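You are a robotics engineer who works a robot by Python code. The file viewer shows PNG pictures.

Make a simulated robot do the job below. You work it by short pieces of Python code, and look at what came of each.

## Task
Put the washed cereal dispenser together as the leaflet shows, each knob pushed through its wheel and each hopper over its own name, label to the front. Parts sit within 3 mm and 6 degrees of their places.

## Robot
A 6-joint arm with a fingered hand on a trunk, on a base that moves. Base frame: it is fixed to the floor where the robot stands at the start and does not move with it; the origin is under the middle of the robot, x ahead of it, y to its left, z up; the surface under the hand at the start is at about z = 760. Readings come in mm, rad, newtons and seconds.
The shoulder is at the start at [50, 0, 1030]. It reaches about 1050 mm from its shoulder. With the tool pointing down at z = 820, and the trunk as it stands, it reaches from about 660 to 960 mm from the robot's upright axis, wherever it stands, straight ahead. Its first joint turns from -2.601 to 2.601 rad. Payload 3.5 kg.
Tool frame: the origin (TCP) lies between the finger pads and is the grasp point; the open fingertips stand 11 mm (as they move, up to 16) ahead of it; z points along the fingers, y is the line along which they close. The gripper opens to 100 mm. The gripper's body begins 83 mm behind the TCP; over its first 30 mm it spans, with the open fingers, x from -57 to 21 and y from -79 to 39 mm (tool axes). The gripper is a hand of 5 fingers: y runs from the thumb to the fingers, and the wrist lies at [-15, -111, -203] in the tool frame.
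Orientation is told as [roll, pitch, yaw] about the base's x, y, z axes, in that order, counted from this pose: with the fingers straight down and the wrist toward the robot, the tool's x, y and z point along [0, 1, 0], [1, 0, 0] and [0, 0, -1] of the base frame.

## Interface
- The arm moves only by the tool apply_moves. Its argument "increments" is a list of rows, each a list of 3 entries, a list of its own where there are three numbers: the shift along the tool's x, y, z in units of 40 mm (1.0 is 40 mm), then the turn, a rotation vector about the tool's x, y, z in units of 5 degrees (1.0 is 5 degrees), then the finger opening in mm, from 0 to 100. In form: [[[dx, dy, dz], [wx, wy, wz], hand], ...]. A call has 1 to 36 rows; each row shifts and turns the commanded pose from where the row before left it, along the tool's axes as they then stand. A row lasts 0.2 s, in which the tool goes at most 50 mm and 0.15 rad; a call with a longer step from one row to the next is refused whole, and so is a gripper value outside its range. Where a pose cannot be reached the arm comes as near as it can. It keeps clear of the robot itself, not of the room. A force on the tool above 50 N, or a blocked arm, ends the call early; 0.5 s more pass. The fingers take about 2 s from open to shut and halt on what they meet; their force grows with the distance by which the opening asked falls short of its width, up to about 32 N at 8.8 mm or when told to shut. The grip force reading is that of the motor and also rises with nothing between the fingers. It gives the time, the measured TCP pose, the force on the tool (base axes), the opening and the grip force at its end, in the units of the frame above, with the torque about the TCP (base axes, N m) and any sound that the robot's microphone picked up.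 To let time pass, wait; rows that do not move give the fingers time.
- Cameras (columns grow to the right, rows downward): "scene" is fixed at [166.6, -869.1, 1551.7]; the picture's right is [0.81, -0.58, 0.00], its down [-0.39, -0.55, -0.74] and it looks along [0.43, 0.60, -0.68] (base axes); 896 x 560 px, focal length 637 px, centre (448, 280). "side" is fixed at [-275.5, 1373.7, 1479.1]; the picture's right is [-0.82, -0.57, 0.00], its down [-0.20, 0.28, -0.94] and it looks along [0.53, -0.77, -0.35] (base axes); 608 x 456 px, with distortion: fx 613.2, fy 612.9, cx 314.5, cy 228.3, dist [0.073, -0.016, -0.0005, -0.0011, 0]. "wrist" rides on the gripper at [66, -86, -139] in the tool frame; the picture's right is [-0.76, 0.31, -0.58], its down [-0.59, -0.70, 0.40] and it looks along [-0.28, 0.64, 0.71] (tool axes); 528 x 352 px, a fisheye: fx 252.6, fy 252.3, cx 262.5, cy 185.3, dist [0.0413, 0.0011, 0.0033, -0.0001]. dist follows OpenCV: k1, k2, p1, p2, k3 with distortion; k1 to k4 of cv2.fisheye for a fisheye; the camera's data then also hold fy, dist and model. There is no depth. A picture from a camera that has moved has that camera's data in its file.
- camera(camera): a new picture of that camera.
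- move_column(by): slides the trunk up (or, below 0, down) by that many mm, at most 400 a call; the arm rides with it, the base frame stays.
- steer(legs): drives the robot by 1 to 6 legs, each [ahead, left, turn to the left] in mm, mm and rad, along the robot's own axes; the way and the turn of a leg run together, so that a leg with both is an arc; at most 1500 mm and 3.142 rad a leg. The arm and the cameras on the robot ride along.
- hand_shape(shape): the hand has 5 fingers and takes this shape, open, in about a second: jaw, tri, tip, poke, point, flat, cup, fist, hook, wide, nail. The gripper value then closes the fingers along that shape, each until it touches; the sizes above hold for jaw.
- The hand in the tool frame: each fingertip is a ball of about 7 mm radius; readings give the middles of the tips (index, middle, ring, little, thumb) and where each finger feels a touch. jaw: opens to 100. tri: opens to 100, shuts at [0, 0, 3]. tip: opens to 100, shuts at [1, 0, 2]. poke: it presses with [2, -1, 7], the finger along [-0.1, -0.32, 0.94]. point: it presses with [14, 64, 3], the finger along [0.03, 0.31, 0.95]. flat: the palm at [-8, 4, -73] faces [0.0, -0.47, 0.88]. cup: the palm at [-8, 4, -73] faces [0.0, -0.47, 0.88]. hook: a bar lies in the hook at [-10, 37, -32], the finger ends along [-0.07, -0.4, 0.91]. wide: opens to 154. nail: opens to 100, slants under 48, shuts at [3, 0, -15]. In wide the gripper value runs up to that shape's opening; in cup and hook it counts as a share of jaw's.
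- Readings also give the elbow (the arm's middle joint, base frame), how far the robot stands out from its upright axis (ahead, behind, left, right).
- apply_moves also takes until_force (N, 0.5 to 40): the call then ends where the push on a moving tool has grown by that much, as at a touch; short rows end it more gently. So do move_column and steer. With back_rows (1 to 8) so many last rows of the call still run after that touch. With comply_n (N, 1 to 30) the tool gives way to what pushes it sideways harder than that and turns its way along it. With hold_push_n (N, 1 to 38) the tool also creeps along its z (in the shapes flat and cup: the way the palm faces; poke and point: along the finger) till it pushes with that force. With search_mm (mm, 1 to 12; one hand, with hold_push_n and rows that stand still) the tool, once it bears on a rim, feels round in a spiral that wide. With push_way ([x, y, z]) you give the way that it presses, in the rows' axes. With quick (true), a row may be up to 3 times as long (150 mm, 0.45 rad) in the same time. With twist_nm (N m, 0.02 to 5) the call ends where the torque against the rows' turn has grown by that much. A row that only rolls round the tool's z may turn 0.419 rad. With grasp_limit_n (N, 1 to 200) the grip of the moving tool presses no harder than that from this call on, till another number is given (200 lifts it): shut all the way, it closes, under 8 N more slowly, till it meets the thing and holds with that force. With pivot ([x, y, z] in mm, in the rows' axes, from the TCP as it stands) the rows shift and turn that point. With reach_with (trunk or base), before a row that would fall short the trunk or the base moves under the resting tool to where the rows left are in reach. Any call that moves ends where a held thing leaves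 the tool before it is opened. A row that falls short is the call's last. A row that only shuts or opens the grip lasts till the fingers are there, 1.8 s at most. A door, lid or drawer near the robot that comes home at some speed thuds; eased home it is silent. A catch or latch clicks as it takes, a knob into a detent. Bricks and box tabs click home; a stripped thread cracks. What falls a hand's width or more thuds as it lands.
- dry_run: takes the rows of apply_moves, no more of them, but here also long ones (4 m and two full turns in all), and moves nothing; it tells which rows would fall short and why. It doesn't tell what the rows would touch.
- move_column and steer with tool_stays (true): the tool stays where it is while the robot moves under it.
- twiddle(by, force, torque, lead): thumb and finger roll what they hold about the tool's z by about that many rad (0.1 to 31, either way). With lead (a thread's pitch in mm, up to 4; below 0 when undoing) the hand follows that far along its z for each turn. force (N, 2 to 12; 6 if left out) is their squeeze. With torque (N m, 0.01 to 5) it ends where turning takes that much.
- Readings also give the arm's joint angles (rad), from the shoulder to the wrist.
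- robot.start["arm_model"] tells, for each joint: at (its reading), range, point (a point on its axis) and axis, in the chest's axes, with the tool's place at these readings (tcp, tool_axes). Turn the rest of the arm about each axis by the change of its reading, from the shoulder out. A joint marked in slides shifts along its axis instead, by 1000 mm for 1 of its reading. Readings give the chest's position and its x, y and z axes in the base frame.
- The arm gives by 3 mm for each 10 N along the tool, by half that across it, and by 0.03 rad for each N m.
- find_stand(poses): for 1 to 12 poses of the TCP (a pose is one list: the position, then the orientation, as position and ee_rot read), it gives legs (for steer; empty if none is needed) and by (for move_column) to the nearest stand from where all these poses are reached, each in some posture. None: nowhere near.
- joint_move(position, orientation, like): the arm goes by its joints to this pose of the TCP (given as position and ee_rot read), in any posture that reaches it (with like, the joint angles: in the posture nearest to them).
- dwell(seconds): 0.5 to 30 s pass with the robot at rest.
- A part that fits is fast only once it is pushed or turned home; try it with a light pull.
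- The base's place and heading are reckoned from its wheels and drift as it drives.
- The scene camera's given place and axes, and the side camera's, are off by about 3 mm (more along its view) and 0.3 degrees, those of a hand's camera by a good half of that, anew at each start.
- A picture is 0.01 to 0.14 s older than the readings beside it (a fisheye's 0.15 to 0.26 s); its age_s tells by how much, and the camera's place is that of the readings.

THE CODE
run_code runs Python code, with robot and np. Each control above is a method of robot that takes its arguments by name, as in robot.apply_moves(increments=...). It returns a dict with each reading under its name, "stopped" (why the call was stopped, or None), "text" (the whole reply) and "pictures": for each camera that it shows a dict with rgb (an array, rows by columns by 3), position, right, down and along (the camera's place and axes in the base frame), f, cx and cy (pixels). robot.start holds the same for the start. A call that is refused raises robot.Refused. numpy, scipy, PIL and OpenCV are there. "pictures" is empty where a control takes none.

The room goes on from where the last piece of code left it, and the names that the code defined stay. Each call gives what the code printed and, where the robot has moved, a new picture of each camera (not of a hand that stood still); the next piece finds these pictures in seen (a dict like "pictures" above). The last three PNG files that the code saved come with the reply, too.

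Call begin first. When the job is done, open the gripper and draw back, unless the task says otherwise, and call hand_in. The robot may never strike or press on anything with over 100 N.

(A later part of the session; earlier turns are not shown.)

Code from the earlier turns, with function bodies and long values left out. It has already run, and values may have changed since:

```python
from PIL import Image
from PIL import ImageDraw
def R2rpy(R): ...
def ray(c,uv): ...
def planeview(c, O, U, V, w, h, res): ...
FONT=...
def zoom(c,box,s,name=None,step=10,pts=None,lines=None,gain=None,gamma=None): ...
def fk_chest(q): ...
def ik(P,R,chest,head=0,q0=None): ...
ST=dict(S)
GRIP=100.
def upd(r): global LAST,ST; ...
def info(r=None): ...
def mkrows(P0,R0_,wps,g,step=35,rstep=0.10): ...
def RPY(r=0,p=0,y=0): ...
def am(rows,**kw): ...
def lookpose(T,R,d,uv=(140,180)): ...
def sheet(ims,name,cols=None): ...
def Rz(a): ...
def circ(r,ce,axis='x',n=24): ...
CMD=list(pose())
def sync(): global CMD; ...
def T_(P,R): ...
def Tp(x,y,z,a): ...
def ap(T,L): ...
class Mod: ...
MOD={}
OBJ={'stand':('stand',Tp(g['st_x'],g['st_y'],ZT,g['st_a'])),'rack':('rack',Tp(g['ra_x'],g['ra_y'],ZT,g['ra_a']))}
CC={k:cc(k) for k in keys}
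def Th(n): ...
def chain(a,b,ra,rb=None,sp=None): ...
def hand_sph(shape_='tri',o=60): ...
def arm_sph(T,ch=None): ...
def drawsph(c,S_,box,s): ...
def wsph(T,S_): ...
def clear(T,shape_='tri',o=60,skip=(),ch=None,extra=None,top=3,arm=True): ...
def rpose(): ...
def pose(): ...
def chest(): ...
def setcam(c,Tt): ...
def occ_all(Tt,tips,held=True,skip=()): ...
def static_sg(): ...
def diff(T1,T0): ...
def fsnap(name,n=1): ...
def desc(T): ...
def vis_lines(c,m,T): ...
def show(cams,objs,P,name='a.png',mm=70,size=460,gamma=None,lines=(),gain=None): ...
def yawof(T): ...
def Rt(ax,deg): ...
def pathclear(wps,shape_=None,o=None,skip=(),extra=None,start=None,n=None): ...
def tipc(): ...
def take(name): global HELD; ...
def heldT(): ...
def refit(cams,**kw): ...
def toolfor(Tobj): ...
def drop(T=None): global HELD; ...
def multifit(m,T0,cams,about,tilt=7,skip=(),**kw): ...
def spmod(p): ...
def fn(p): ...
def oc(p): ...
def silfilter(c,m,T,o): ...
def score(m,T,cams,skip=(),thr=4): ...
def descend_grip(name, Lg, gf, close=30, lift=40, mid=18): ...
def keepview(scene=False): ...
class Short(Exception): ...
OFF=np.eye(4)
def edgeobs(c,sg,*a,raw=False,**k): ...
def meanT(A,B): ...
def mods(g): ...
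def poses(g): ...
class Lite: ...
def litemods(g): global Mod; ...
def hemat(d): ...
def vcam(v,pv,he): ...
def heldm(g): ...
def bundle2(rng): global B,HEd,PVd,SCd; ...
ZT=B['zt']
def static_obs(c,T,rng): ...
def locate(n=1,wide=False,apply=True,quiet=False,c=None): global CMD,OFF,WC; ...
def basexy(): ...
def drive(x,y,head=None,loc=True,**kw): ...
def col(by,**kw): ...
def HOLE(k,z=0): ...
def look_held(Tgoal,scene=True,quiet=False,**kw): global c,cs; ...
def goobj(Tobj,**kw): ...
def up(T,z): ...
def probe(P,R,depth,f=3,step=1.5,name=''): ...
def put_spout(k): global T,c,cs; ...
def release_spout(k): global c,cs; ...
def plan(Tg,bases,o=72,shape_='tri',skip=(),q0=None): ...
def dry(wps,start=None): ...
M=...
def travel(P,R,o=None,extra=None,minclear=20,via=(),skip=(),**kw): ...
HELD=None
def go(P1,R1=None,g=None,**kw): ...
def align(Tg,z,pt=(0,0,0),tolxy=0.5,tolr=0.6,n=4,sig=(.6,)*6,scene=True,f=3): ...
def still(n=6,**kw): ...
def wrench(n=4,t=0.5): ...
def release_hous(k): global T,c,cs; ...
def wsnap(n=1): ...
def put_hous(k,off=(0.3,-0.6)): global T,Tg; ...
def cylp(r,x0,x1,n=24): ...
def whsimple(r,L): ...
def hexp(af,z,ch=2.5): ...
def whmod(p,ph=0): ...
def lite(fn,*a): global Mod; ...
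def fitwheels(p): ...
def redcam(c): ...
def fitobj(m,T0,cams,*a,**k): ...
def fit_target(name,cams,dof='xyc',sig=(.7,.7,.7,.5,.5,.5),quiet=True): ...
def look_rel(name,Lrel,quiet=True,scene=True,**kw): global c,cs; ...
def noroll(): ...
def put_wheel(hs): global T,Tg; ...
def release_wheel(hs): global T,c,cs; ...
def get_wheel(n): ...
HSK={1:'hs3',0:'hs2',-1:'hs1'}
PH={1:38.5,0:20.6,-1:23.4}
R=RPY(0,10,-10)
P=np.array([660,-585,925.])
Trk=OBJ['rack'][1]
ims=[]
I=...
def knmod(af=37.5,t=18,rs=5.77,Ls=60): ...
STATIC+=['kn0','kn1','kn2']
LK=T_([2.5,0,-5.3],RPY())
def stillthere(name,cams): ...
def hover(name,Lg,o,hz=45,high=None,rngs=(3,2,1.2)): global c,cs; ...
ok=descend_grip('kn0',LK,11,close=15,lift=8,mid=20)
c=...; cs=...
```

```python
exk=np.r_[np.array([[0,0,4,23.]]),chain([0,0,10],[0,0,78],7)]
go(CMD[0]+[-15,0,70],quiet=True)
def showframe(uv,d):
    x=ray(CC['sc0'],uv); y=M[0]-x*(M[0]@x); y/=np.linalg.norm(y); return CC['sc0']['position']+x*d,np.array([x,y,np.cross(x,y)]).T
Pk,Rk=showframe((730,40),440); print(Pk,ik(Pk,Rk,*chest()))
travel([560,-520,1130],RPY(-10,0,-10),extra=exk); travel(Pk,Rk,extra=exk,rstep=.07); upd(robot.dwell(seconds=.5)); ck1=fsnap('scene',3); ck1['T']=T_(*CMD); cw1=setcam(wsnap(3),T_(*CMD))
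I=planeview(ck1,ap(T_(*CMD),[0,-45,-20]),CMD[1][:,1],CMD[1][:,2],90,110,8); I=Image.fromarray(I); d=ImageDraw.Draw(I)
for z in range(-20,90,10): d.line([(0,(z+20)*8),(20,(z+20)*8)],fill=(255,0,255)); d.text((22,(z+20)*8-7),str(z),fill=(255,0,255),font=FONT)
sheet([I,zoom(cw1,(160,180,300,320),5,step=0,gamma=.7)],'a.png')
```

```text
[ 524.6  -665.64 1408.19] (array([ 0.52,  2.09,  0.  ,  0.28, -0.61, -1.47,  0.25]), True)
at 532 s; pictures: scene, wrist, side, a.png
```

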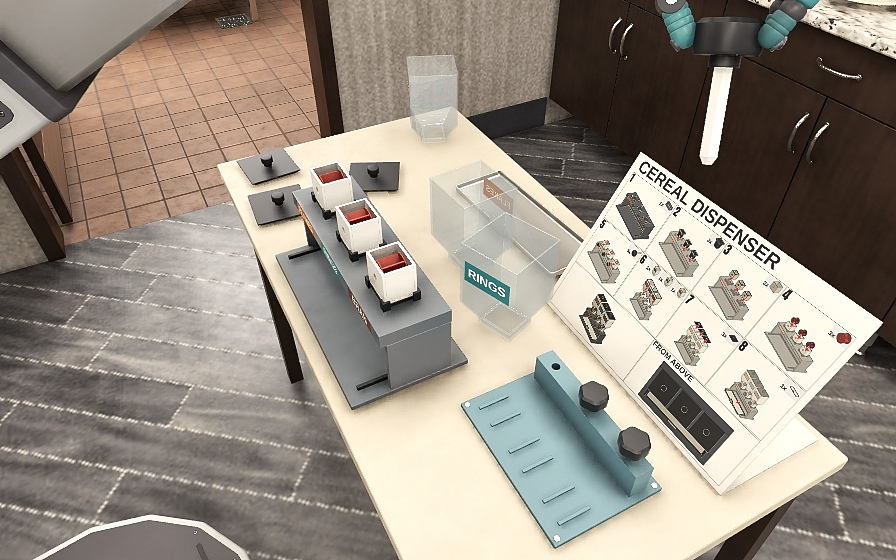

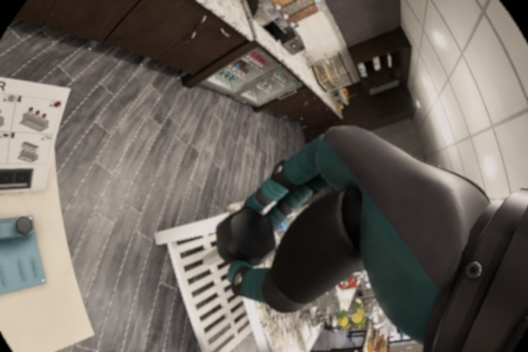

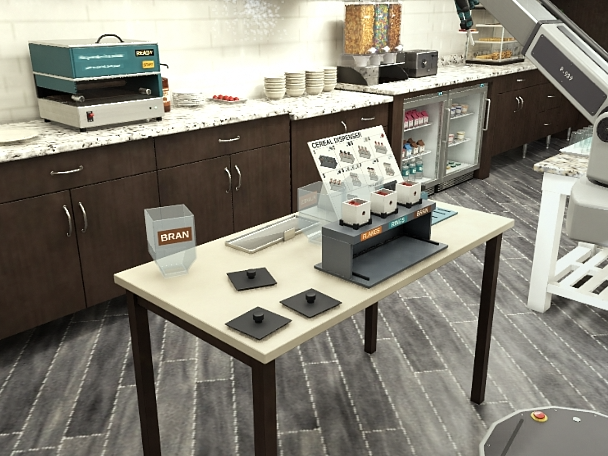

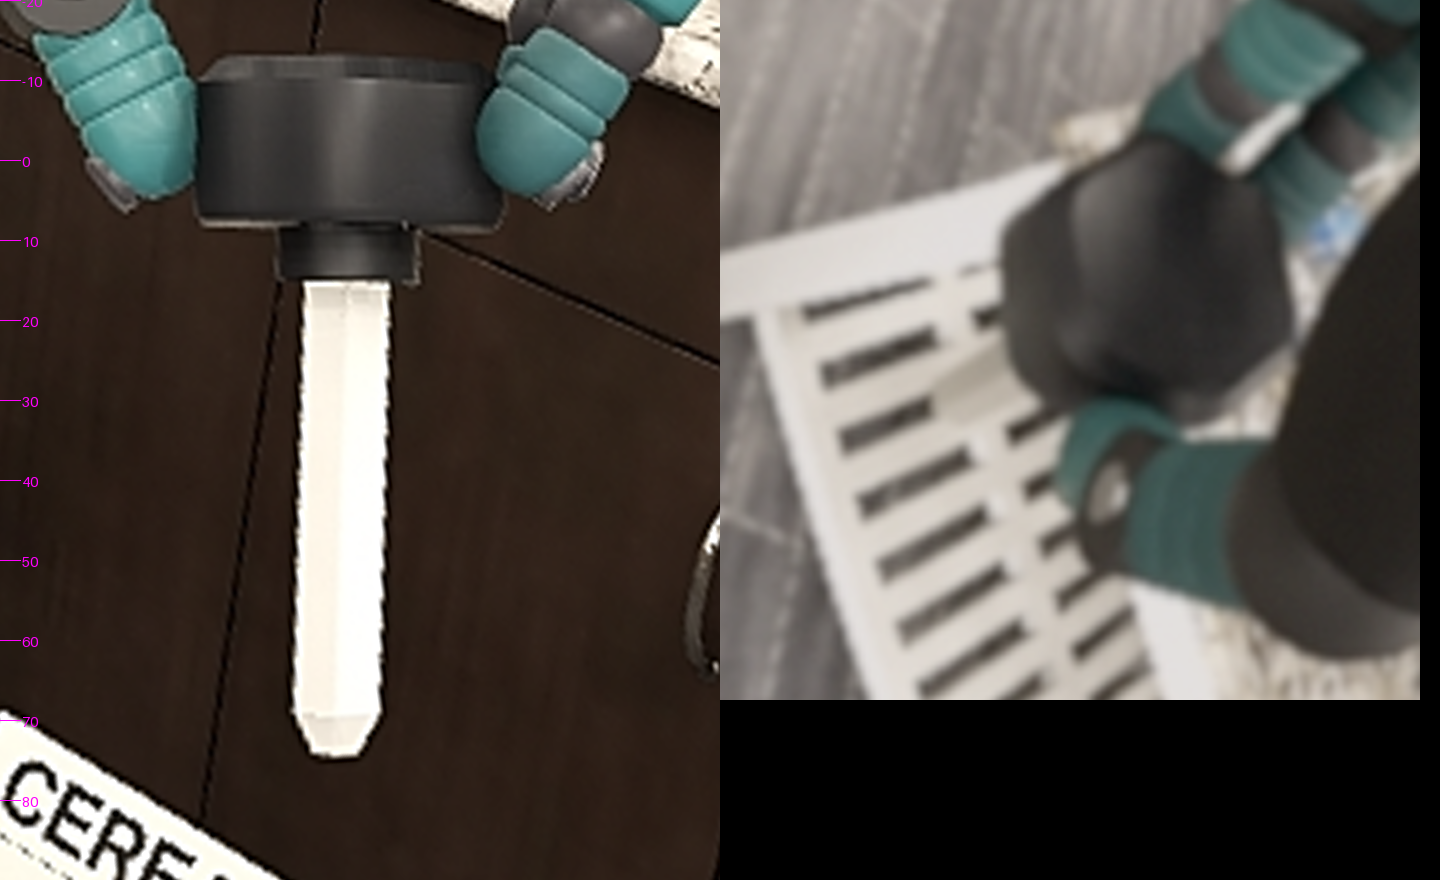

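```python
def knmod():
    af=37.5;t=20.3; a,b,c_=hexp(af-5,0,3),hexp(af,-3,3),hexp(af,-t,3)
    ang=np.radians(30+60*np.arange(7)); hx=lambda r,z:np.c_[r*np.cos(ang),r*np.sin(ang),np.full(7,z)]
    k0,k1=circ(8.6,[0,0,-t],'z',12),circ(8.6,[0,0,-27.2],'z',12); s0,s1,s2=hx(5.77,-27.2),hx(5.77,-80.6),hx(3.4,-85.8)
    m=Mod([a,b,c_,s2,k1]+[np.array([b[i],c_[i]]) for i in range(12)]+[np.array([s0[i],s1[i],s2[i]]) for i in range(6)]+[np.array([k0[i],k1[i]]) for i in range(12)],[np.r_[a,b,c_],np.r_[k0,k1],np.r_[s0,s1,s2]]); m.keep=np.zeros(len(m.sg),bool); return m
MOD['knobf']=knmod(); HELD[1]='knobf'; KL=85.8
print('in tool',desc(T_([0,0,0],RPY())@HELD[2]))
travel([520,-330,1230],RPY(0,-10,-8),extra=exk,rstep=.07)
drive(-320,-70,loc=False)
def knobgoal(k,gap=0,roll=None):
    # knob frame: z out of the head toward the robot, x along a flat's normal (pointing to the fingers' side, -y of the stand)
    Th_=OBJ[HSK[k]][1]; ph=PH[k]+60-90 if roll is None else roll
    Rk=Rt('x',ph)@np.array([[0,-1,0],[0,0,1],[-1,0,0]]).T
    return Th_@T_([-26-27.2-gap,0,30.9],Rk)
ch=chest(); print(ch)
for cz in(1209,1130):
  for k in(1,0,-1):
    for gap in(0,90):
        P,R=toolfor(knobgoal(k,gap)); q,ok=ik(P,R,np.r_[ch[0][:2],cz],ch[1],q0=[0,1.2,0,.1,1.3,1,.4]); print(cz,k,gap,P,q,ok,clear(T_(P,R),'tri',32,top=2,ch=(np.r_[ch[0][:2],cz],ch[1])))
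```

```text
in tool [-2.11  0.12  4.39 -0.13 -0.15  0.36]
stop None | p [329.9, -202.3, 1231.7] rpy [ -0.1 -10.4  -8. ] | F [0.4, 0.6, -0.2] T [0.01, 0.0, -0.01] | open 28.8 gf 10.8 | q [0.291, 1.976, 0.0, 0.03, 0.11, -1.155, -0.136] | t 538.4
    touch: [[6.2, 16.6, 3.7], [-7.4, 14.4, 3.9], -, -, [1.2, -22.6, 2.5]]
   base [-317.23  -73.02    1.12]
(array([-317.23,  -73.02, 1208.2 ]), 0.019550668931584494)
1209 1 0 [490.01  -8.72 939.83] [-0.32  1.15  0.    0.18  1.46  1.12  0.55] True [(9.1, 'stand', [-8, 24, 4]), (11.7, 'hs3', [-8, 24, 4])]
1209 1 90 [400.86   3.6  939.83] [-0.4   1.1   0.    0.11  1.48  1.19  0.6 ] True [(77.2, 'stand', [-8, 24, 4]), (101.7, 'hs3', [-8, 24, 4])]
1209 0 0 [ 472.99 -132.37  940.49] [-0.11  1.08  0.    0.15  1.12  1.05  0.52] True [(11.7, 'hs2', [-8, 24, 4]), (13.7, 'stand', [-8, 24, 4])]
1209 0 90 [ 383.85 -119.99  940.49] [-0.16  1.    0.    0.08  1.12  1.13  0.58] True [(79.8, 'stand', [-8, 24, 3]), (101.7, 'hs2', [-8, 24, 3])]
1209 -1 0 [ 456.04 -256.23  940.38] [0.11 1.07 0.   0.14 0.98 0.88 0.67] True [(11.7, 'hs1', [-8, 23, 4]), (12.5, 'stand', [-8, 23, 4])]
1209 -1 90 [ 366.93 -243.53  940.38] [0.1  0.99 0.   0.06 0.94 0.93 0.75] True [(79.0, 'stand', [-8, 23, 4]), (101.7, 'hs1', [-8, 23, 4])]
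1130 1 0 [490.01  -8.72 939.83] [-0.32  1.27  0.    0.15  1.52  1.11  0.42] True [(9.1, 'stand', [-8, 24, 4]), (11.7, 'hs3', [-8, 24, 4])]
1130 1 90 [400.86   3.6  939.83] [-0.4   1.23  0.    0.08  1.53  1.19  0.46] True [(77.2, 'stand', [-8, 24, 4]), (101.7, 'hs3', [-8, 24, 4])]
1130 0 0 [ 472.99 -132.37  940.49] [-0.11  1.19  0.    0.12  1.19  1.01  0.4 ] True [(11.7, 'hs2', [-8, 24, 4]), (13.7, 'stand', [-8, 24, 4])]
1130 0 90 [ 383.85 -119.99  940.49] [-0.16  1.13  0.    0.04  1.18  1.07  0.44] True [(79.8, 'stand', [-8, 24, 3]), (101.7, 'hs2', [-8, 24, 3])]
1130 -1 0 [ 456.04 -256.23  940.38] [0.11 1.19 0.   0.1  1.07 0.81 0.53] True [(11.7, 'hs1', [-8, 23, 4]), (12.5, 'stand', [-8, 23, 4])]
1130 -1 90 [ 366.93 -243.53  940.38] [0.1  1.12 0.   0.02 1.02 0.86 0.6 ] True [(79.0, 'stand', [-8, 23, 4]), (101.7, 'hs1', [-8, 23, 4])]
at 538 s; pictures: scene, wrist, side
```

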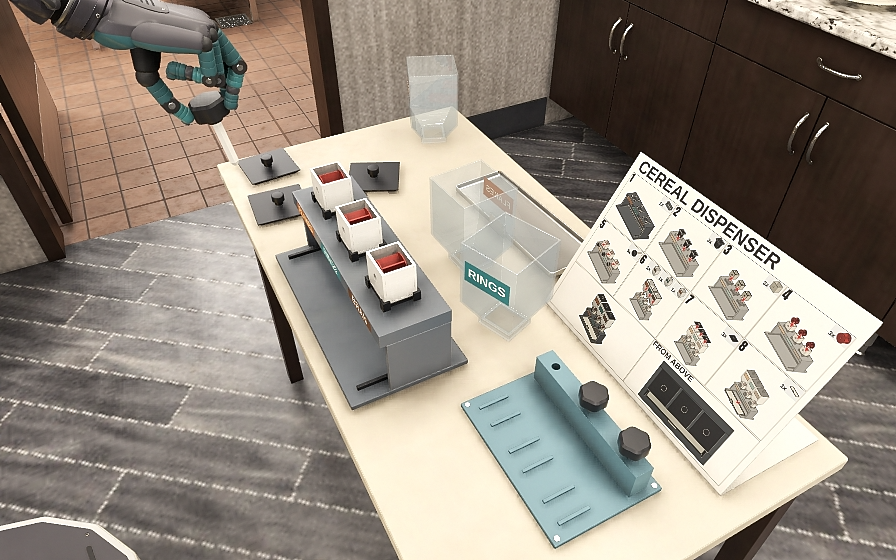

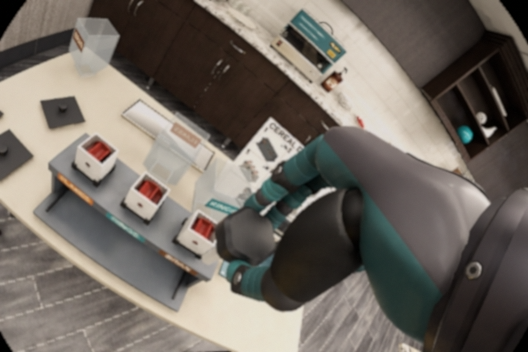

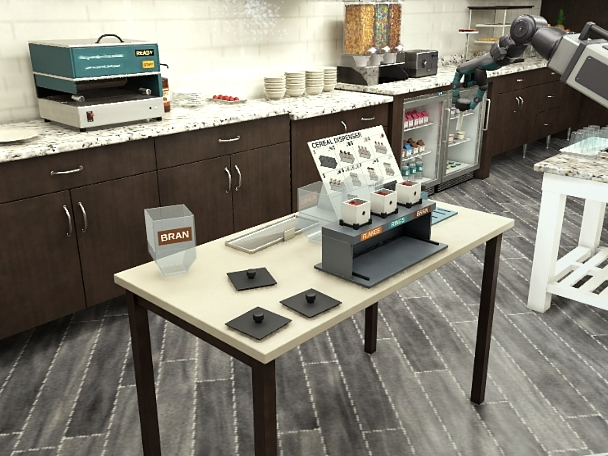

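```python
c=locate(wide=True); cs=fsnap('scene'); T=refit([c,cs],sig=(2,2,2,4,4,4)); print('in tool',desc(T_([0,0,0],RPY())@HELD[2]))
def jmove(P,R,q0):
    q,ok=ik(P,R,*chest(),q0=q0); assert ok,q
    Tr=np.linalg.inv(OFF)@T_(P,R)
    r=upd(robot.joint_move(position=Tr[:3,3].tolist(),orientation=R2rpy(Tr[:3,:3]).tolist(),like=[float(v) for v in q])); sync(); info(r); return r
P,R=toolfor(knobgoal(0,100)); Pj=np.r_[P[:2],1200]
jmove(Pj,R,[0,1.5,0,.1,1.3,1,.4])
```

```text
locate n 319 med 0.19 corr [-0.28  1.13 -1.28  0.23  0.15 -0.02] sd [0.65 0.66 0.54]
fit knobf d [-0.54  1.05  0.65  1.17  0.77  0.3 ] sd [0.22 0.2  0.4  0.57 0.35 1.54] [(35, 0.28), (65, 0.29)]
in tool [-2.24  0.59  5.14  0.97  0.76  0.47]
Traceback (most recent call last):
  File "code92", line 8, in <module>
    jmove(Pj,R,[0,1.5,0,.1,1.3,1,.4])
    ~~~~~^^^^^^^^^^^^^^^^^^^^^^^^^^^^
  File "code92", line 4, in jmove
    q,ok=ik(P,R,*chest(),q0=q0); assert ok,q
                                        ^^
AssertionError: [-0.17  1.49  0.   -0.01  1.42  1.    0.02]
at 539 s; pictures: scene, wrist, side
```

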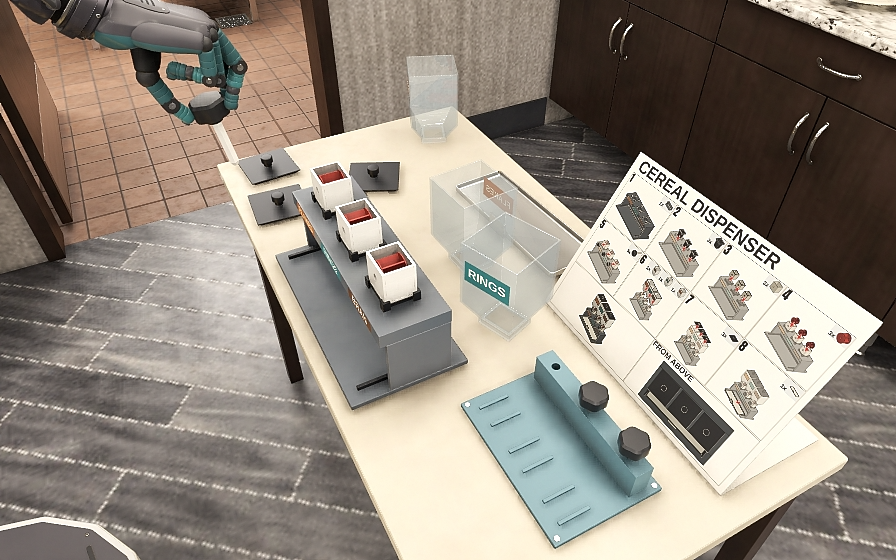

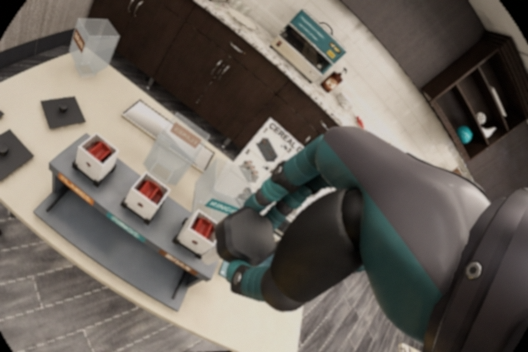

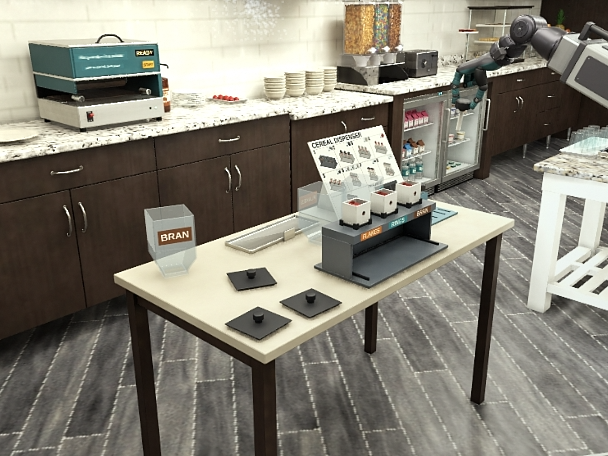

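```python
P,R=toolfor(knobgoal(-1,95)); Pj=np.array([435,-230,1180.])
jmove(Pj,R,[0,1.5,0,.1,1.3,1,.4])
travel([385,-240,1040],R,extra=exk); travel(P,R,extra=exk)
c=locate(); cs=fsnap('scene',2); T=refit([c,cs],sig=(2,2,2,4,4,4)); print('in tool',desc(T_([0,0,0],RPY())@HELD[2]))
show([c,cs],[('knobf',T),OBJ['hs1']],ap(T,[0,0,-70]),mm=85,size=700,gamma=.8,lines=[ap(OBJ['hs1'][1],circ(6.4,[-26,0,30.9]))])
```

```text
Traceback (most recent call last):
  File "code93", line 3, in <module>
    jmove(Pj,R,[0,1.5,0,.1,1.3,1,.4])
    ~~~~~^^^^^^^^^^^^^^^^^^^^^^^^^^^^
  File "code92", line 6, in jmove
    r=upd(robot.joint_move(position=Tr[:3,3].tolist(),orientation=R2rpy(Tr[:3,:3]).tolist(),like=[float(v) for v in q])); sync(); info(r); return r
          ~~~~~~~~~~~~~~~~^^^^^^^^^^^^^^^^^^^^^^^^^^^^^^^^^^^^^^^^^^^^^^^^^^^^^^^^^^^^^^^^^^^^^^^^^^^^^^^^^^^^^^^^^^^^^
Refused: it found no way there; nothing moved
at 539 s; pictures: scene, wrist, side
```

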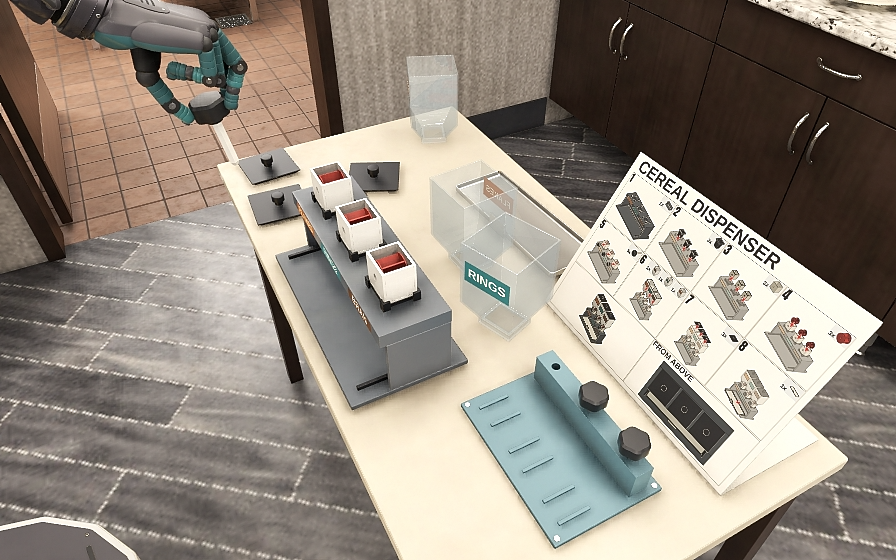

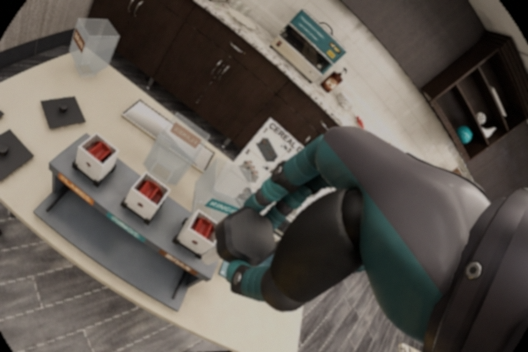

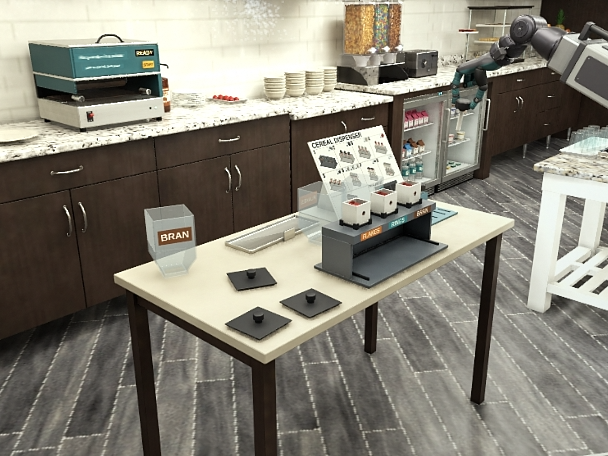

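```python
def fkw(q):
    c_,h=chest(); return T_(c_,Rz(np.degrees(h)))@fk_chest(q)
def jpath(qs,dq=0.09):
    q=np.array(ST['joint angles'],float); C=T_(*CMD)@np.linalg.inv(fkw(q)); wps=[]
    for q1 in qs:
        q1=np.array(q1,float); n=int(np.ceil(np.abs((q1-q)*[1.5,1.5,0,4,1,1,1]).max()/dq))
        for s in np.linspace(0,1,n+1)[1:]:
            T=C@fkw(q+(q1-q)*s); u,_,vt=np.linalg.svd(T[:3,:3]); wps.append((T[:3,3],u@vt))
        q=q1
    return wps
def jgo(qs,extra=None,run=True,minclear=40):
    global CMD
    wps=jpath(qs); w=pathclear(wps,o=ST['opening'],extra=extra,n=2); rows=mkrows(*CMD,wps,GRIP,45,0.14); print('clear',w,'rows',len(rows))
    if w[0]<minclear: raise Short('clearance')
    t=robot.dry_run(increments=rows[:36])['text'].split('\nfingertips')[0]; print(t)
    if 'every row' not in t or not run: return
    assert len(rows)<=36
    r=am(rows); e=diff(T_(*pose()),T_(*wps[-1])); sync(); info(r); print('   err',e); return r
q0=np.array(ST['joint angles']); q1=q0.copy(); q1[[0,1,3,5]]=[0.15,1.55,0.04,0.55]
jgo([q1],extra=exk)
```

```text
clear (197.1, 'hs1', [0, 0, 78], array([ 393., -202., 1233.])) rows 19
every row is in reach
stop None | p [462.3, -167.0, 1284.4] rpy [ -2.5 -83.   -9.2] | F [-0.3, 0.4, -1.0] T [-0.01, 0.0, -0.02] | open 28.7 gf 10.6 | q [0.15, 1.55, 0.0, 0.04, 0.113, 0.546, -0.136] | t 543.1
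    touch: [[6.5, 16.8, 3.7], [-6.9, 13.8, 4.6], -, -, [2.0, -23.5, 3.3]]
   err [-0.13  1.14  0.78  0.03 -0.06  0.03]
at 543 s; pictures: scene, wrist, side
```

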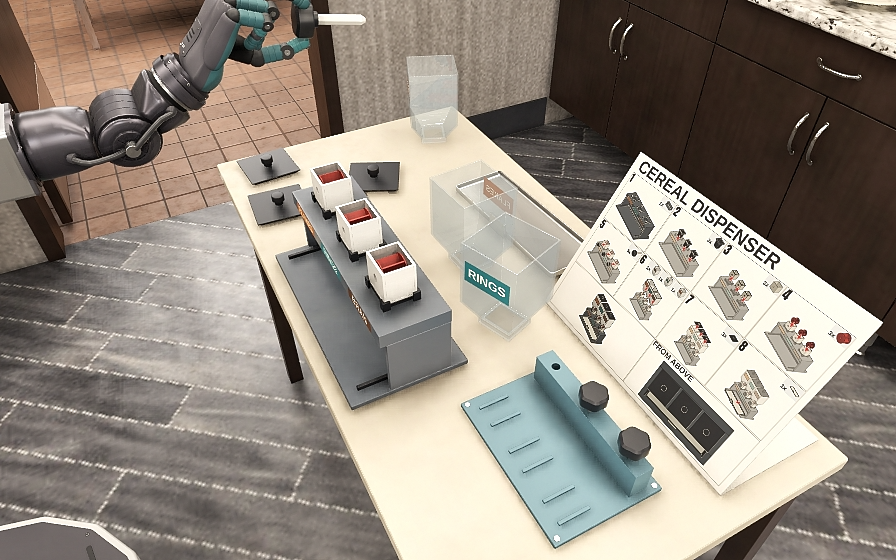

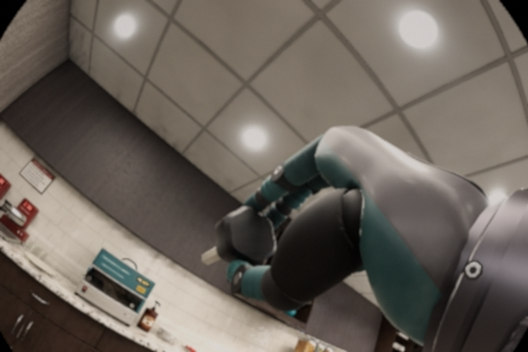

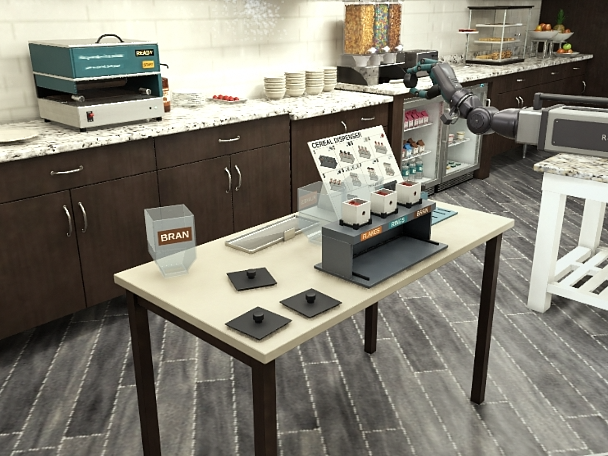

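```python
P,R=toolfor(knobgoal(-1,95))
q2,ok=ik([400,-240,1060],R,*chest(),q0=[0,1.3,0,.1,1.1,1,.4]); print(q2,ok)
jgo([q2],extra=exk); locate()
travel(P,R,extra=exk)
c=locate(); cs=fsnap('scene',2); T=refit([c,cs],sig=(2,2,2,4,4,4)); print('in tool',desc(T_([0,0,0],RPY())@HELD[2]))
def bore(k): return [ap(OBJ[HSK[k]][1],circ(6.4,[-26,0,30.9]))]
show([c,cs],[('knobf',T),OBJ['hs1']],ap(T,[0,0,-70]),mm=85,size=700,gamma=.8,lines=bore(-1))
```

```text
[0.08 1.23 0.   0.03 1.15 0.82 0.44] True
clear (86.6, 'hs1', [0, 0, 78], array([ 400., -239., 1062.])) rows 12
every row is in reach
stop None | p [399.0, -240.3, 1061.8] rpy [ 89.   -6.5 -98.9] | F [0.3, -0.4, -0.6] T [0.01, 0.0, -0.01] | open 28.7 gf 10.5 | q [0.082, 1.23, 0.0, 0.033, 1.152, 0.824, 0.431] | t 546.6
    touch: [[7.3, 16.6, 4.2], [-5.5, 14.0, 4.7], -, -, [0.9, -24.0, 2.7]]
   err [-2.13  0.23 -0.11 -0.24  0.25  0.03]
locate n 19 med 0.54 corr [ 0.19 -0.01  0.33 -0.02 -0.06  0.03] sd [1.01 0.7  0.6 ]
locate n 60 med 0.29 corr [ 2.85  0.67 -0.55  0.05 -0.27  0.13] sd [1.   0.6  0.39]
fit knobf d [-0.04  1.    0.26 -0.32  0.51  2.03] sd [0.37 0.31 0.17 1.94 0.42 0.47] [(36, 0.26), (39, 0.25)]
in tool [-2.24  1.06  5.31  0.75  2.83  0.89]
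at 549 s; pictures: scene, wrist, side, a.png
```

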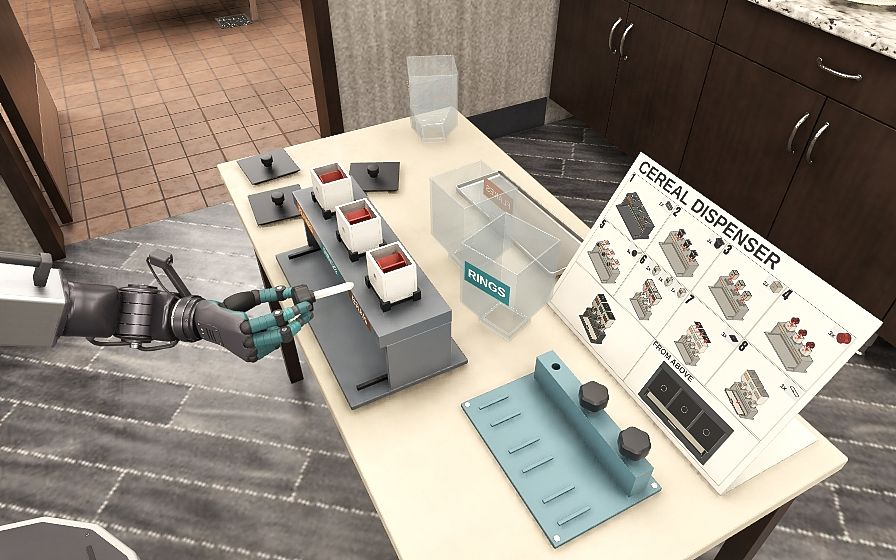

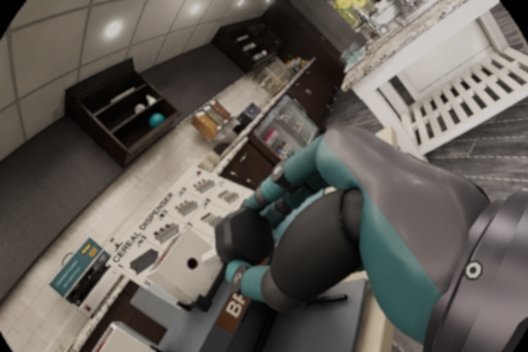

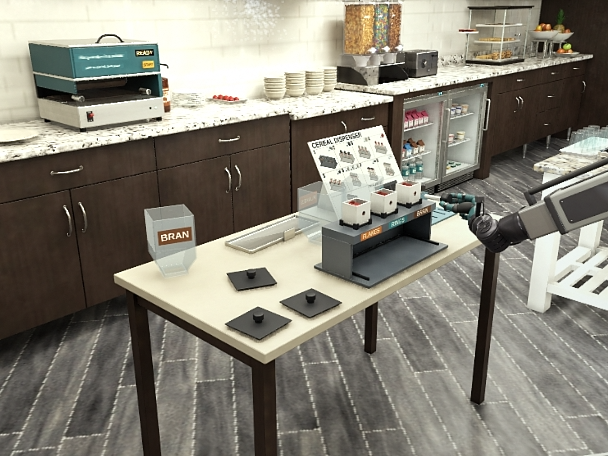

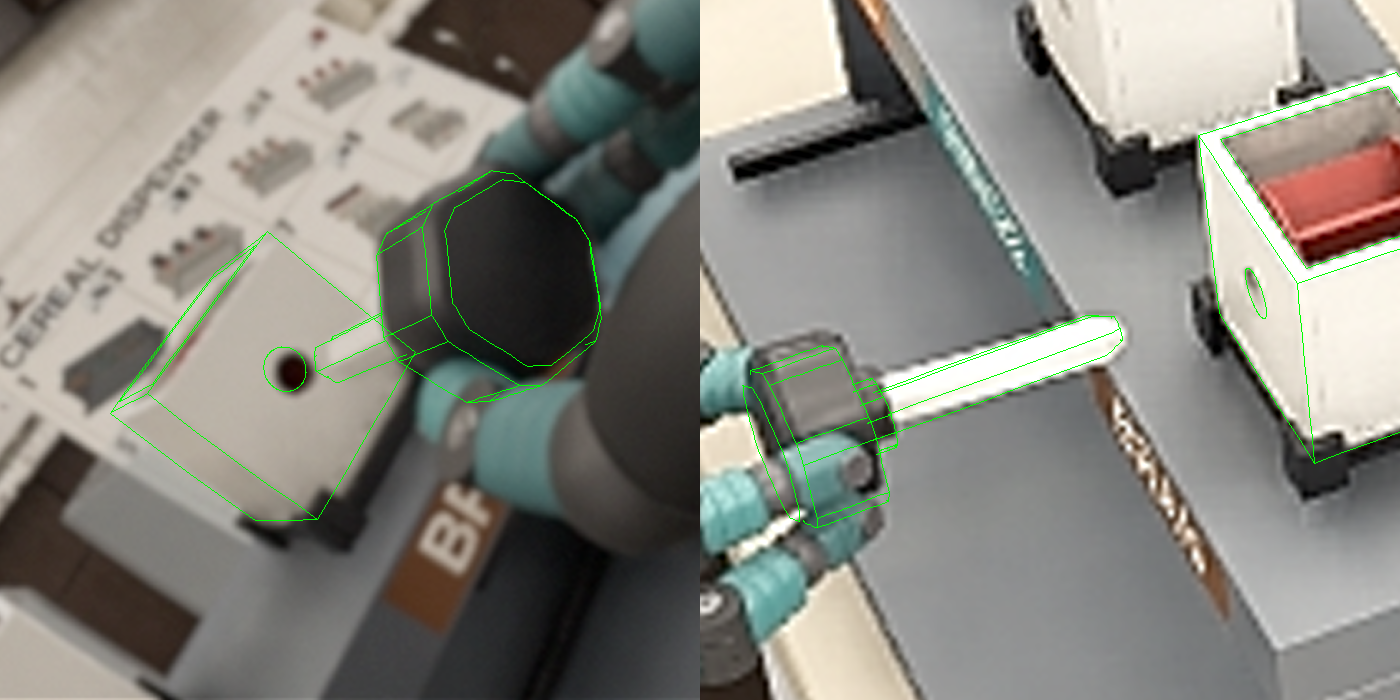

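```python
def axisview(c,k,x0=-110,x1=40,h=16,res=8,Th_=None):
    Th_=OBJ[HSK[k]][1] if Th_ is None else Th_; O=ap(Th_,[0,0,30.9]); ax=Th_[:3,0]; v=c['position']-O; n=np.cross(ax,v); n/=np.linalg.norm(n)
    if n[2]<0: n=-n
    return planeview(c,O+ax*x0+n*h,ax,-n,x1-x0,2*h,res),Th_[:3,:3].T@n
def knobview(c,T,z0=-10,z1=-100,h=14,res=8):
    O=T[:3,3]; ax=-T[:3,2]; v=c['position']-O; n=np.cross(ax,v); n/=np.linalg.norm(n)
    if n[2]<0: n=-n
    return planeview(c,O-ax*z0+n*h,ax,-n,z0-z1,2*h,res),n
def ruled(im,h,res=8,gain=True,marks=(0,5,-5)):
    im=im.astype(float)
    if gain: lo,hi=np.percentile(im,[1,99.5]); im=np.clip((im-lo)/(hi-lo)*255,0,255)
    I=Image.fromarray(im.astype(np.uint8)); d=ImageDraw.Draw(I)
    for m_ in marks:
        for x in range(0,I.width,24): d.line([(x,(h-m_)*res),(x+5,(h-m_)*res)],fill=(0,255,0))
    return I
goobj(knobgoal(-1,125),quiet=True); goobj(up(knobgoal(-1,125),-45),quiet=True)
c=locate(n=2); cs=fsnap('scene',2); T=refit([c,cs],sig=(1.5,1.5,1.5,2,2,2)); print('in tool',desc(T_([0,0,0],RPY())@HELD[2]),'tip',ap(HELD[2],[0,0,-KL]))
show([c,cs],[('knobf',T)],ap(T,[0,0,-45]),mm=60,size=560,gamma=.8)
sheet([ruled(knobview(c_,T)[0],14) for c_ in(c,cs)],'b.png',1)
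```

```text
locate n 104 med 0.22 corr [-0.68  1.01  1.92 -0.03 -0.28  0.15] sd [0.88 0.57 0.38]
fit knobf d [-0.06  0.03  0.04  1.08  0.54 -1.48] sd [0.36 0.35 0.16 1.43 0.38 0.53] [(46, 0.26), (44, 0.4)]
in tool [-2.9   1.49  5.41 -0.14  1.44 -0.11] tip [ 1.29 -5.05 80.37]
at 551 s; pictures: scene, wrist, side, a.png, b.png
```

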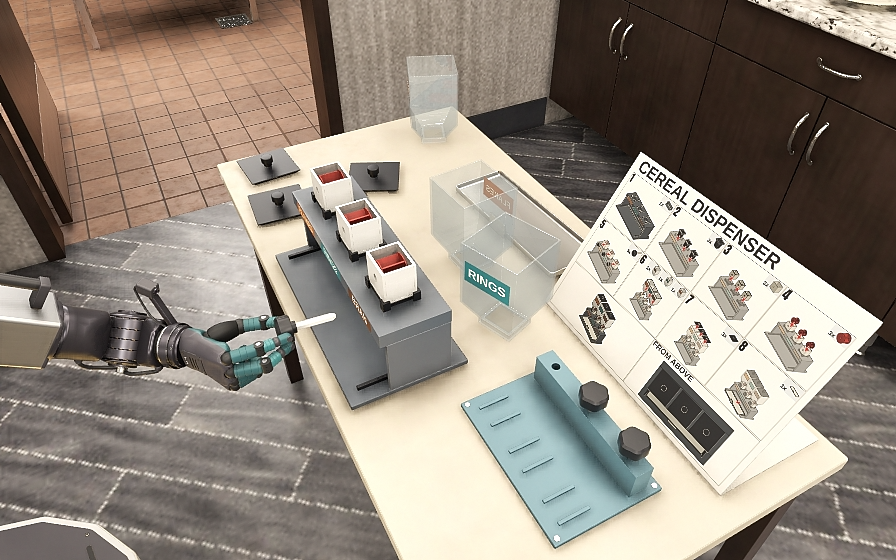

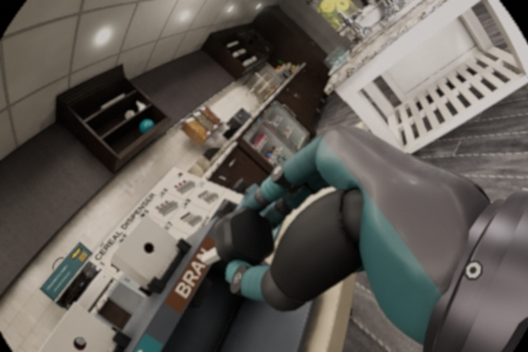

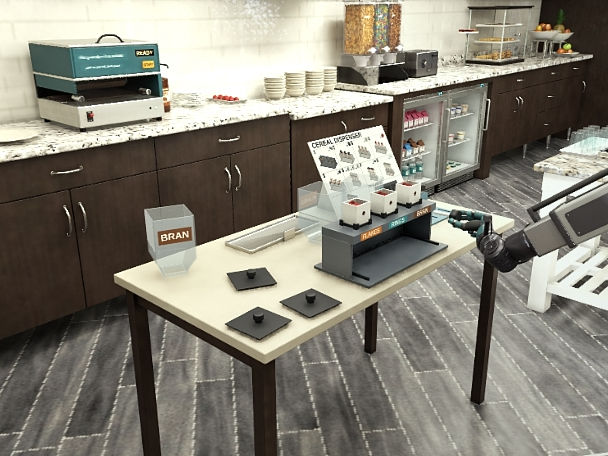

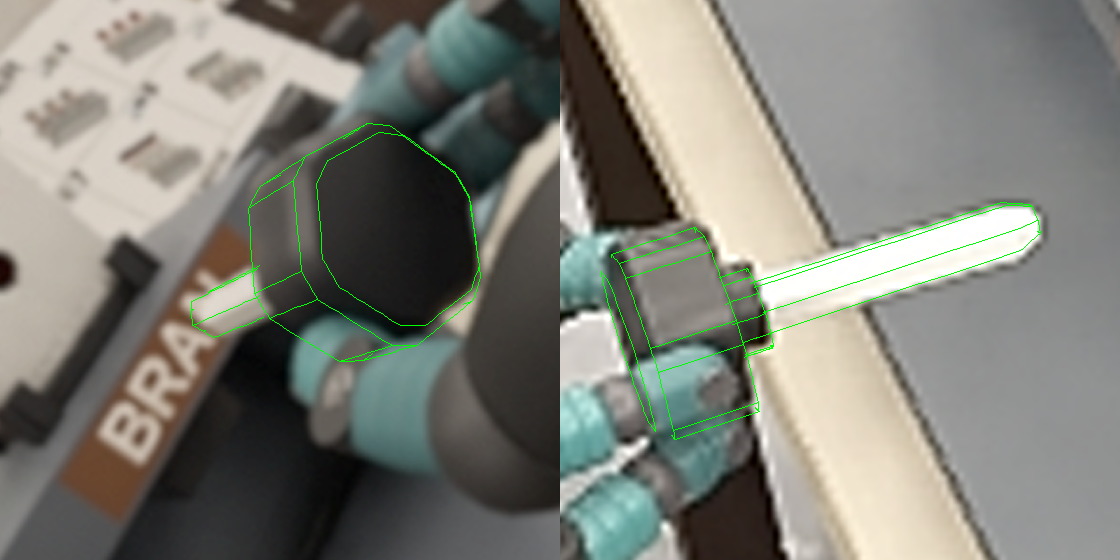

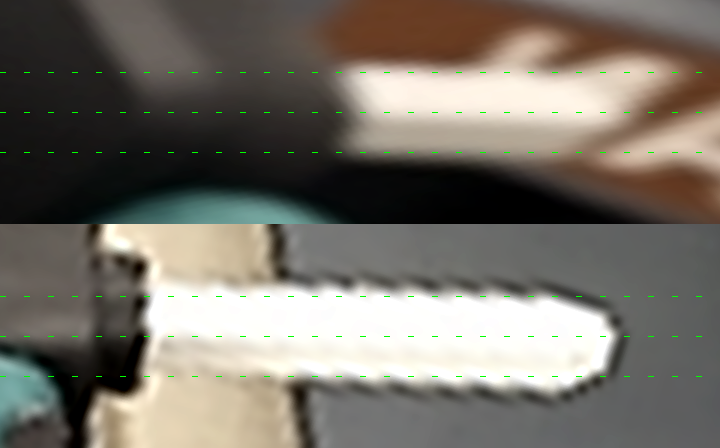

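```python
import inspect
print(HELD, pose(), CMD, OFF)
```

```text
['kn0', 'knobf', array([[-0.  ,  1.  ,  0.  ,  1.49],
       [ 1.  ,  0.  ,  0.03, -2.9 ],
       [ 0.03,  0.  , -1.  , -5.41],
       [ 0.  ,  0.  ,  0.  ,  1.  ]])] (array([ 331.83, -238.83,  895.4 ]), array([[ 0.02, -0.19,  0.98],
       [ 0.1 , -0.98, -0.19],
       [ 0.99,  0.1 , -0.  ]])) [array([ 332.31, -238.2 ,  896.31]), array([[ 0.02, -0.19,  0.98],
       [ 0.1 , -0.98, -0.19],
       [ 1.  ,  0.1 , -0.  ]])] [[ 1.   -0.    0.   -0.99]
 [ 0.    1.    0.    1.65]
 [ 0.    0.    1.    0.  ]
 [ 0.    0.    0.    1.  ]]
at 551 s; pictures: none, as the robot has not moved
```

```python
r=goobj(knobgoal(-1,125),step=15,quiet=True); c=locate()
r=goobj(knobgoal(-1,74),step=10,until_force=3,quiet=True); print(r['stopped'])
c=locate(); cs=fsnap('scene',2)
print(diff(heldT(),knobgoal(-1,74)))
ims=[]
for c_ in (c,cs):
    im,n=axisview(c_,-1,x0=-110,x1=30); print(n.round(2)); ims.append(ruled(im,16))
sheet(ims,'a.png',1)
Th=OBJ['hs1'][1]
show([c,cs],[('hous',Th),('knobf',heldT())],ap(Th,[-40,0,30]),'b.png',mm=70,size=600,lines=bore(-1))
```

```text
locate n 93 med 0.22 corr [-0.28 -0.86 -1.33  0.35  0.21 -0.28] sd [0.96 0.67 0.41]
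None
locate n 88 med 0.32 corr [ 1.2   0.45  0.79 -0.13  0.01 -0.09] sd [0.86 0.54 0.35]
[ 1.21  0.46  0.78 -0.13  0.01 -0.09]
[ 0.   -0.5   0.87]
[-0.    0.69  0.73]
at 556 s; pictures: scene, wrist, side, a.png, b.png
```

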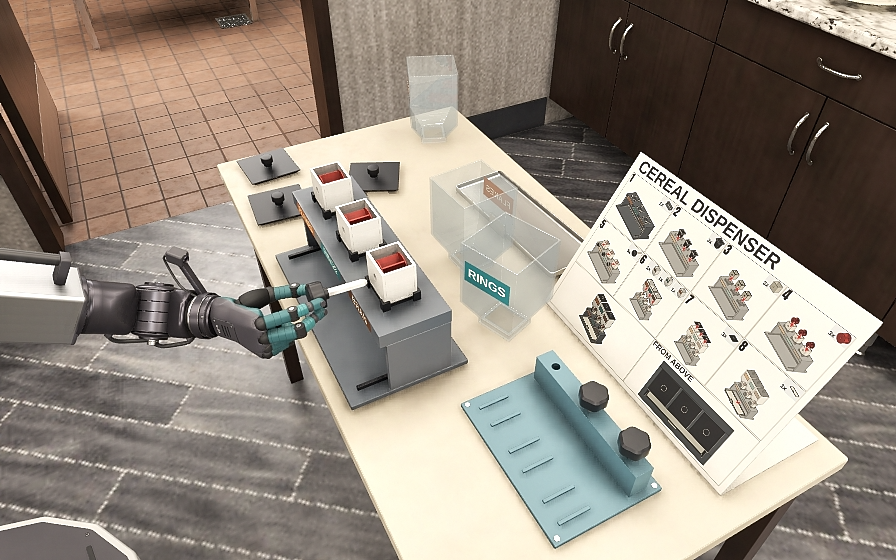

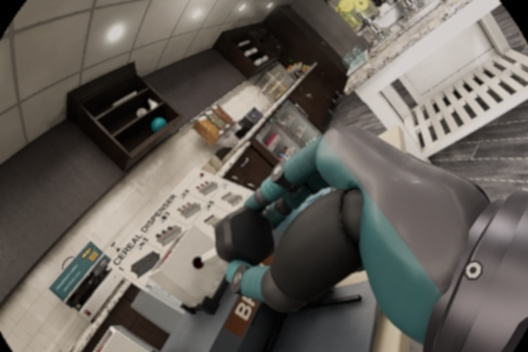

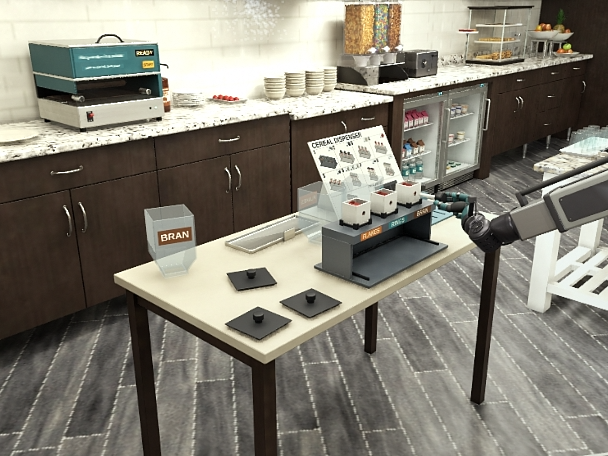

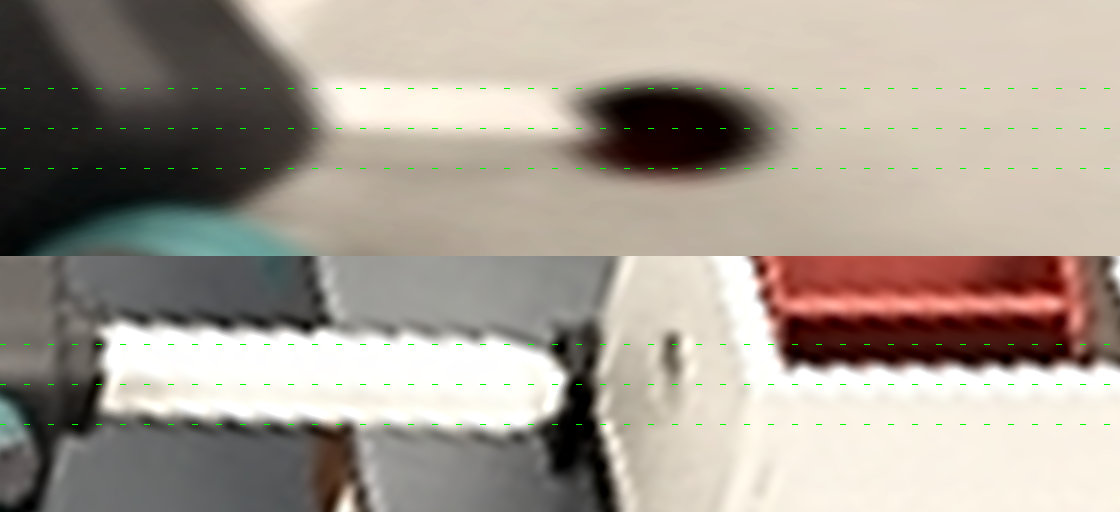

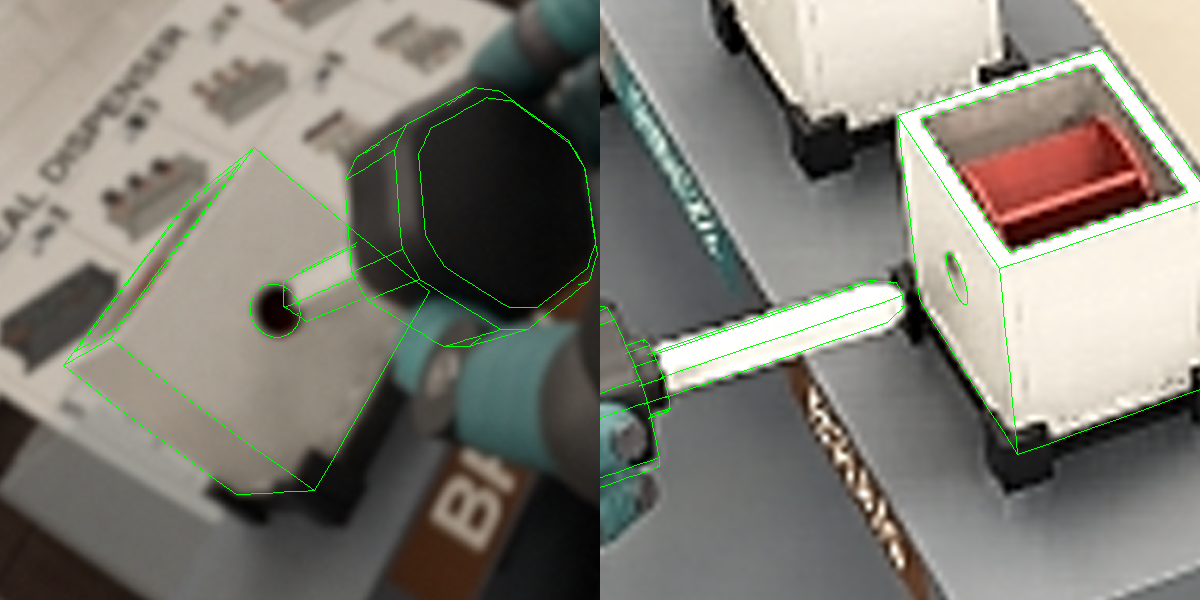

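```python
from scipy.ndimage import gaussian_filter
def shaftline(c_,k,xa,xb,h=14,res=8,sm=(2,10),verbose=True):
    im,n=axisview(c_,k,x0=xa,x1=xb,h=h,res=res); g=gaussian_filter(im.astype(float).mean(2),sm); d=np.gradient(g,axis=0)
    ys=h-np.arange(g.shape[0])/res; xs=xa+np.arange(g.shape[1])/res; out=[]
    for j in range(8,g.shape[1]-8,16):
        best=None
        for w in range(int(9.3*res),int(12.2*res)):
            s=np.minimum(d[:-w,j],-d[w:,j])+0.3*(d[:-w,j]-d[w:,j]); i=np.argmax(s)
            if best is None or s[i]>best[0]: best=(s[i],i,w)
        out.append([xs[j],ys[best[1]]-best[2]/res/2,best[2]/res,best[0]])
    out=np.array(out); p=np.polyfit(out[:,0],out[:,1],1)
    for _ in range(2):
        e=np.abs(np.polyval(p,out[:,0])-out[:,1]); m=e<max(.3,2.5*np.median(e)); p=np.polyfit(out[m,0],out[m,1],1)
    if verbose: print('n',n.round(2),'tilt',np.degrees(p[0]).round(2),'off at',xa,xb,np.polyval(p,[xa,xb]).round(2),'w',np.median(out[:,2]),'res',e[m].std().round(2),m.sum(),len(m))
    return p,n,out
p,n,out=shaftline(cs,-1,-96,-50); print(out.round(1))
L=np.linalg.inv(Th)@heldT(); print(ap(L,[[0,0,0],[0,0,-27],[0,0,-85.8]]).round(2))
```

```text
n [-0.    0.69  0.73] tilt -2.44 off at -96 -50 [1.99 0.03] w 11.1875 res 0.04 22 22
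[[-95.    2.1  11.1  18.6]
 [-93.    1.9  10.9  20.2]
 [-91.    1.8  11.   23.1]
 [-89.    1.7  11.1  21.6]
 [-87.    1.6  11.1  22.8]
 [-85.    1.5  11.2  23.8]
 [-83.    1.4  11.2  23.7]
 [-81.    1.3  11.1  25.9]
 [-79.    1.1  11.2  24.5]
 [-77.    1.1  11.2  23.9]
 [-75.    1.1  11.4  25.8]
 [-73.    1.   11.2  25. ]
 [-71.    1.   11.2  27.6]
 [-69.    0.9  11.6  24.5]
 [-67.    0.8  11.2  17.3]
 [-65.    0.7  11.1  14.4]
 [-63.    0.6  11.1  13.7]
 [-61.    0.5  11.   16.3]
 [-59.    0.5  11.2  15.5]
 [-57.    0.4  11.   15.2]
 [-55.    0.2  11.1  15.2]
 [-53.    0.1  11.2  15.6]]
[[-126.07    0.63   31.68]
 [ -99.07    0.58   31.69]
 [ -40.27    0.49   31.69]]
at 556 s; pictures: none, as the robot has not moved
```

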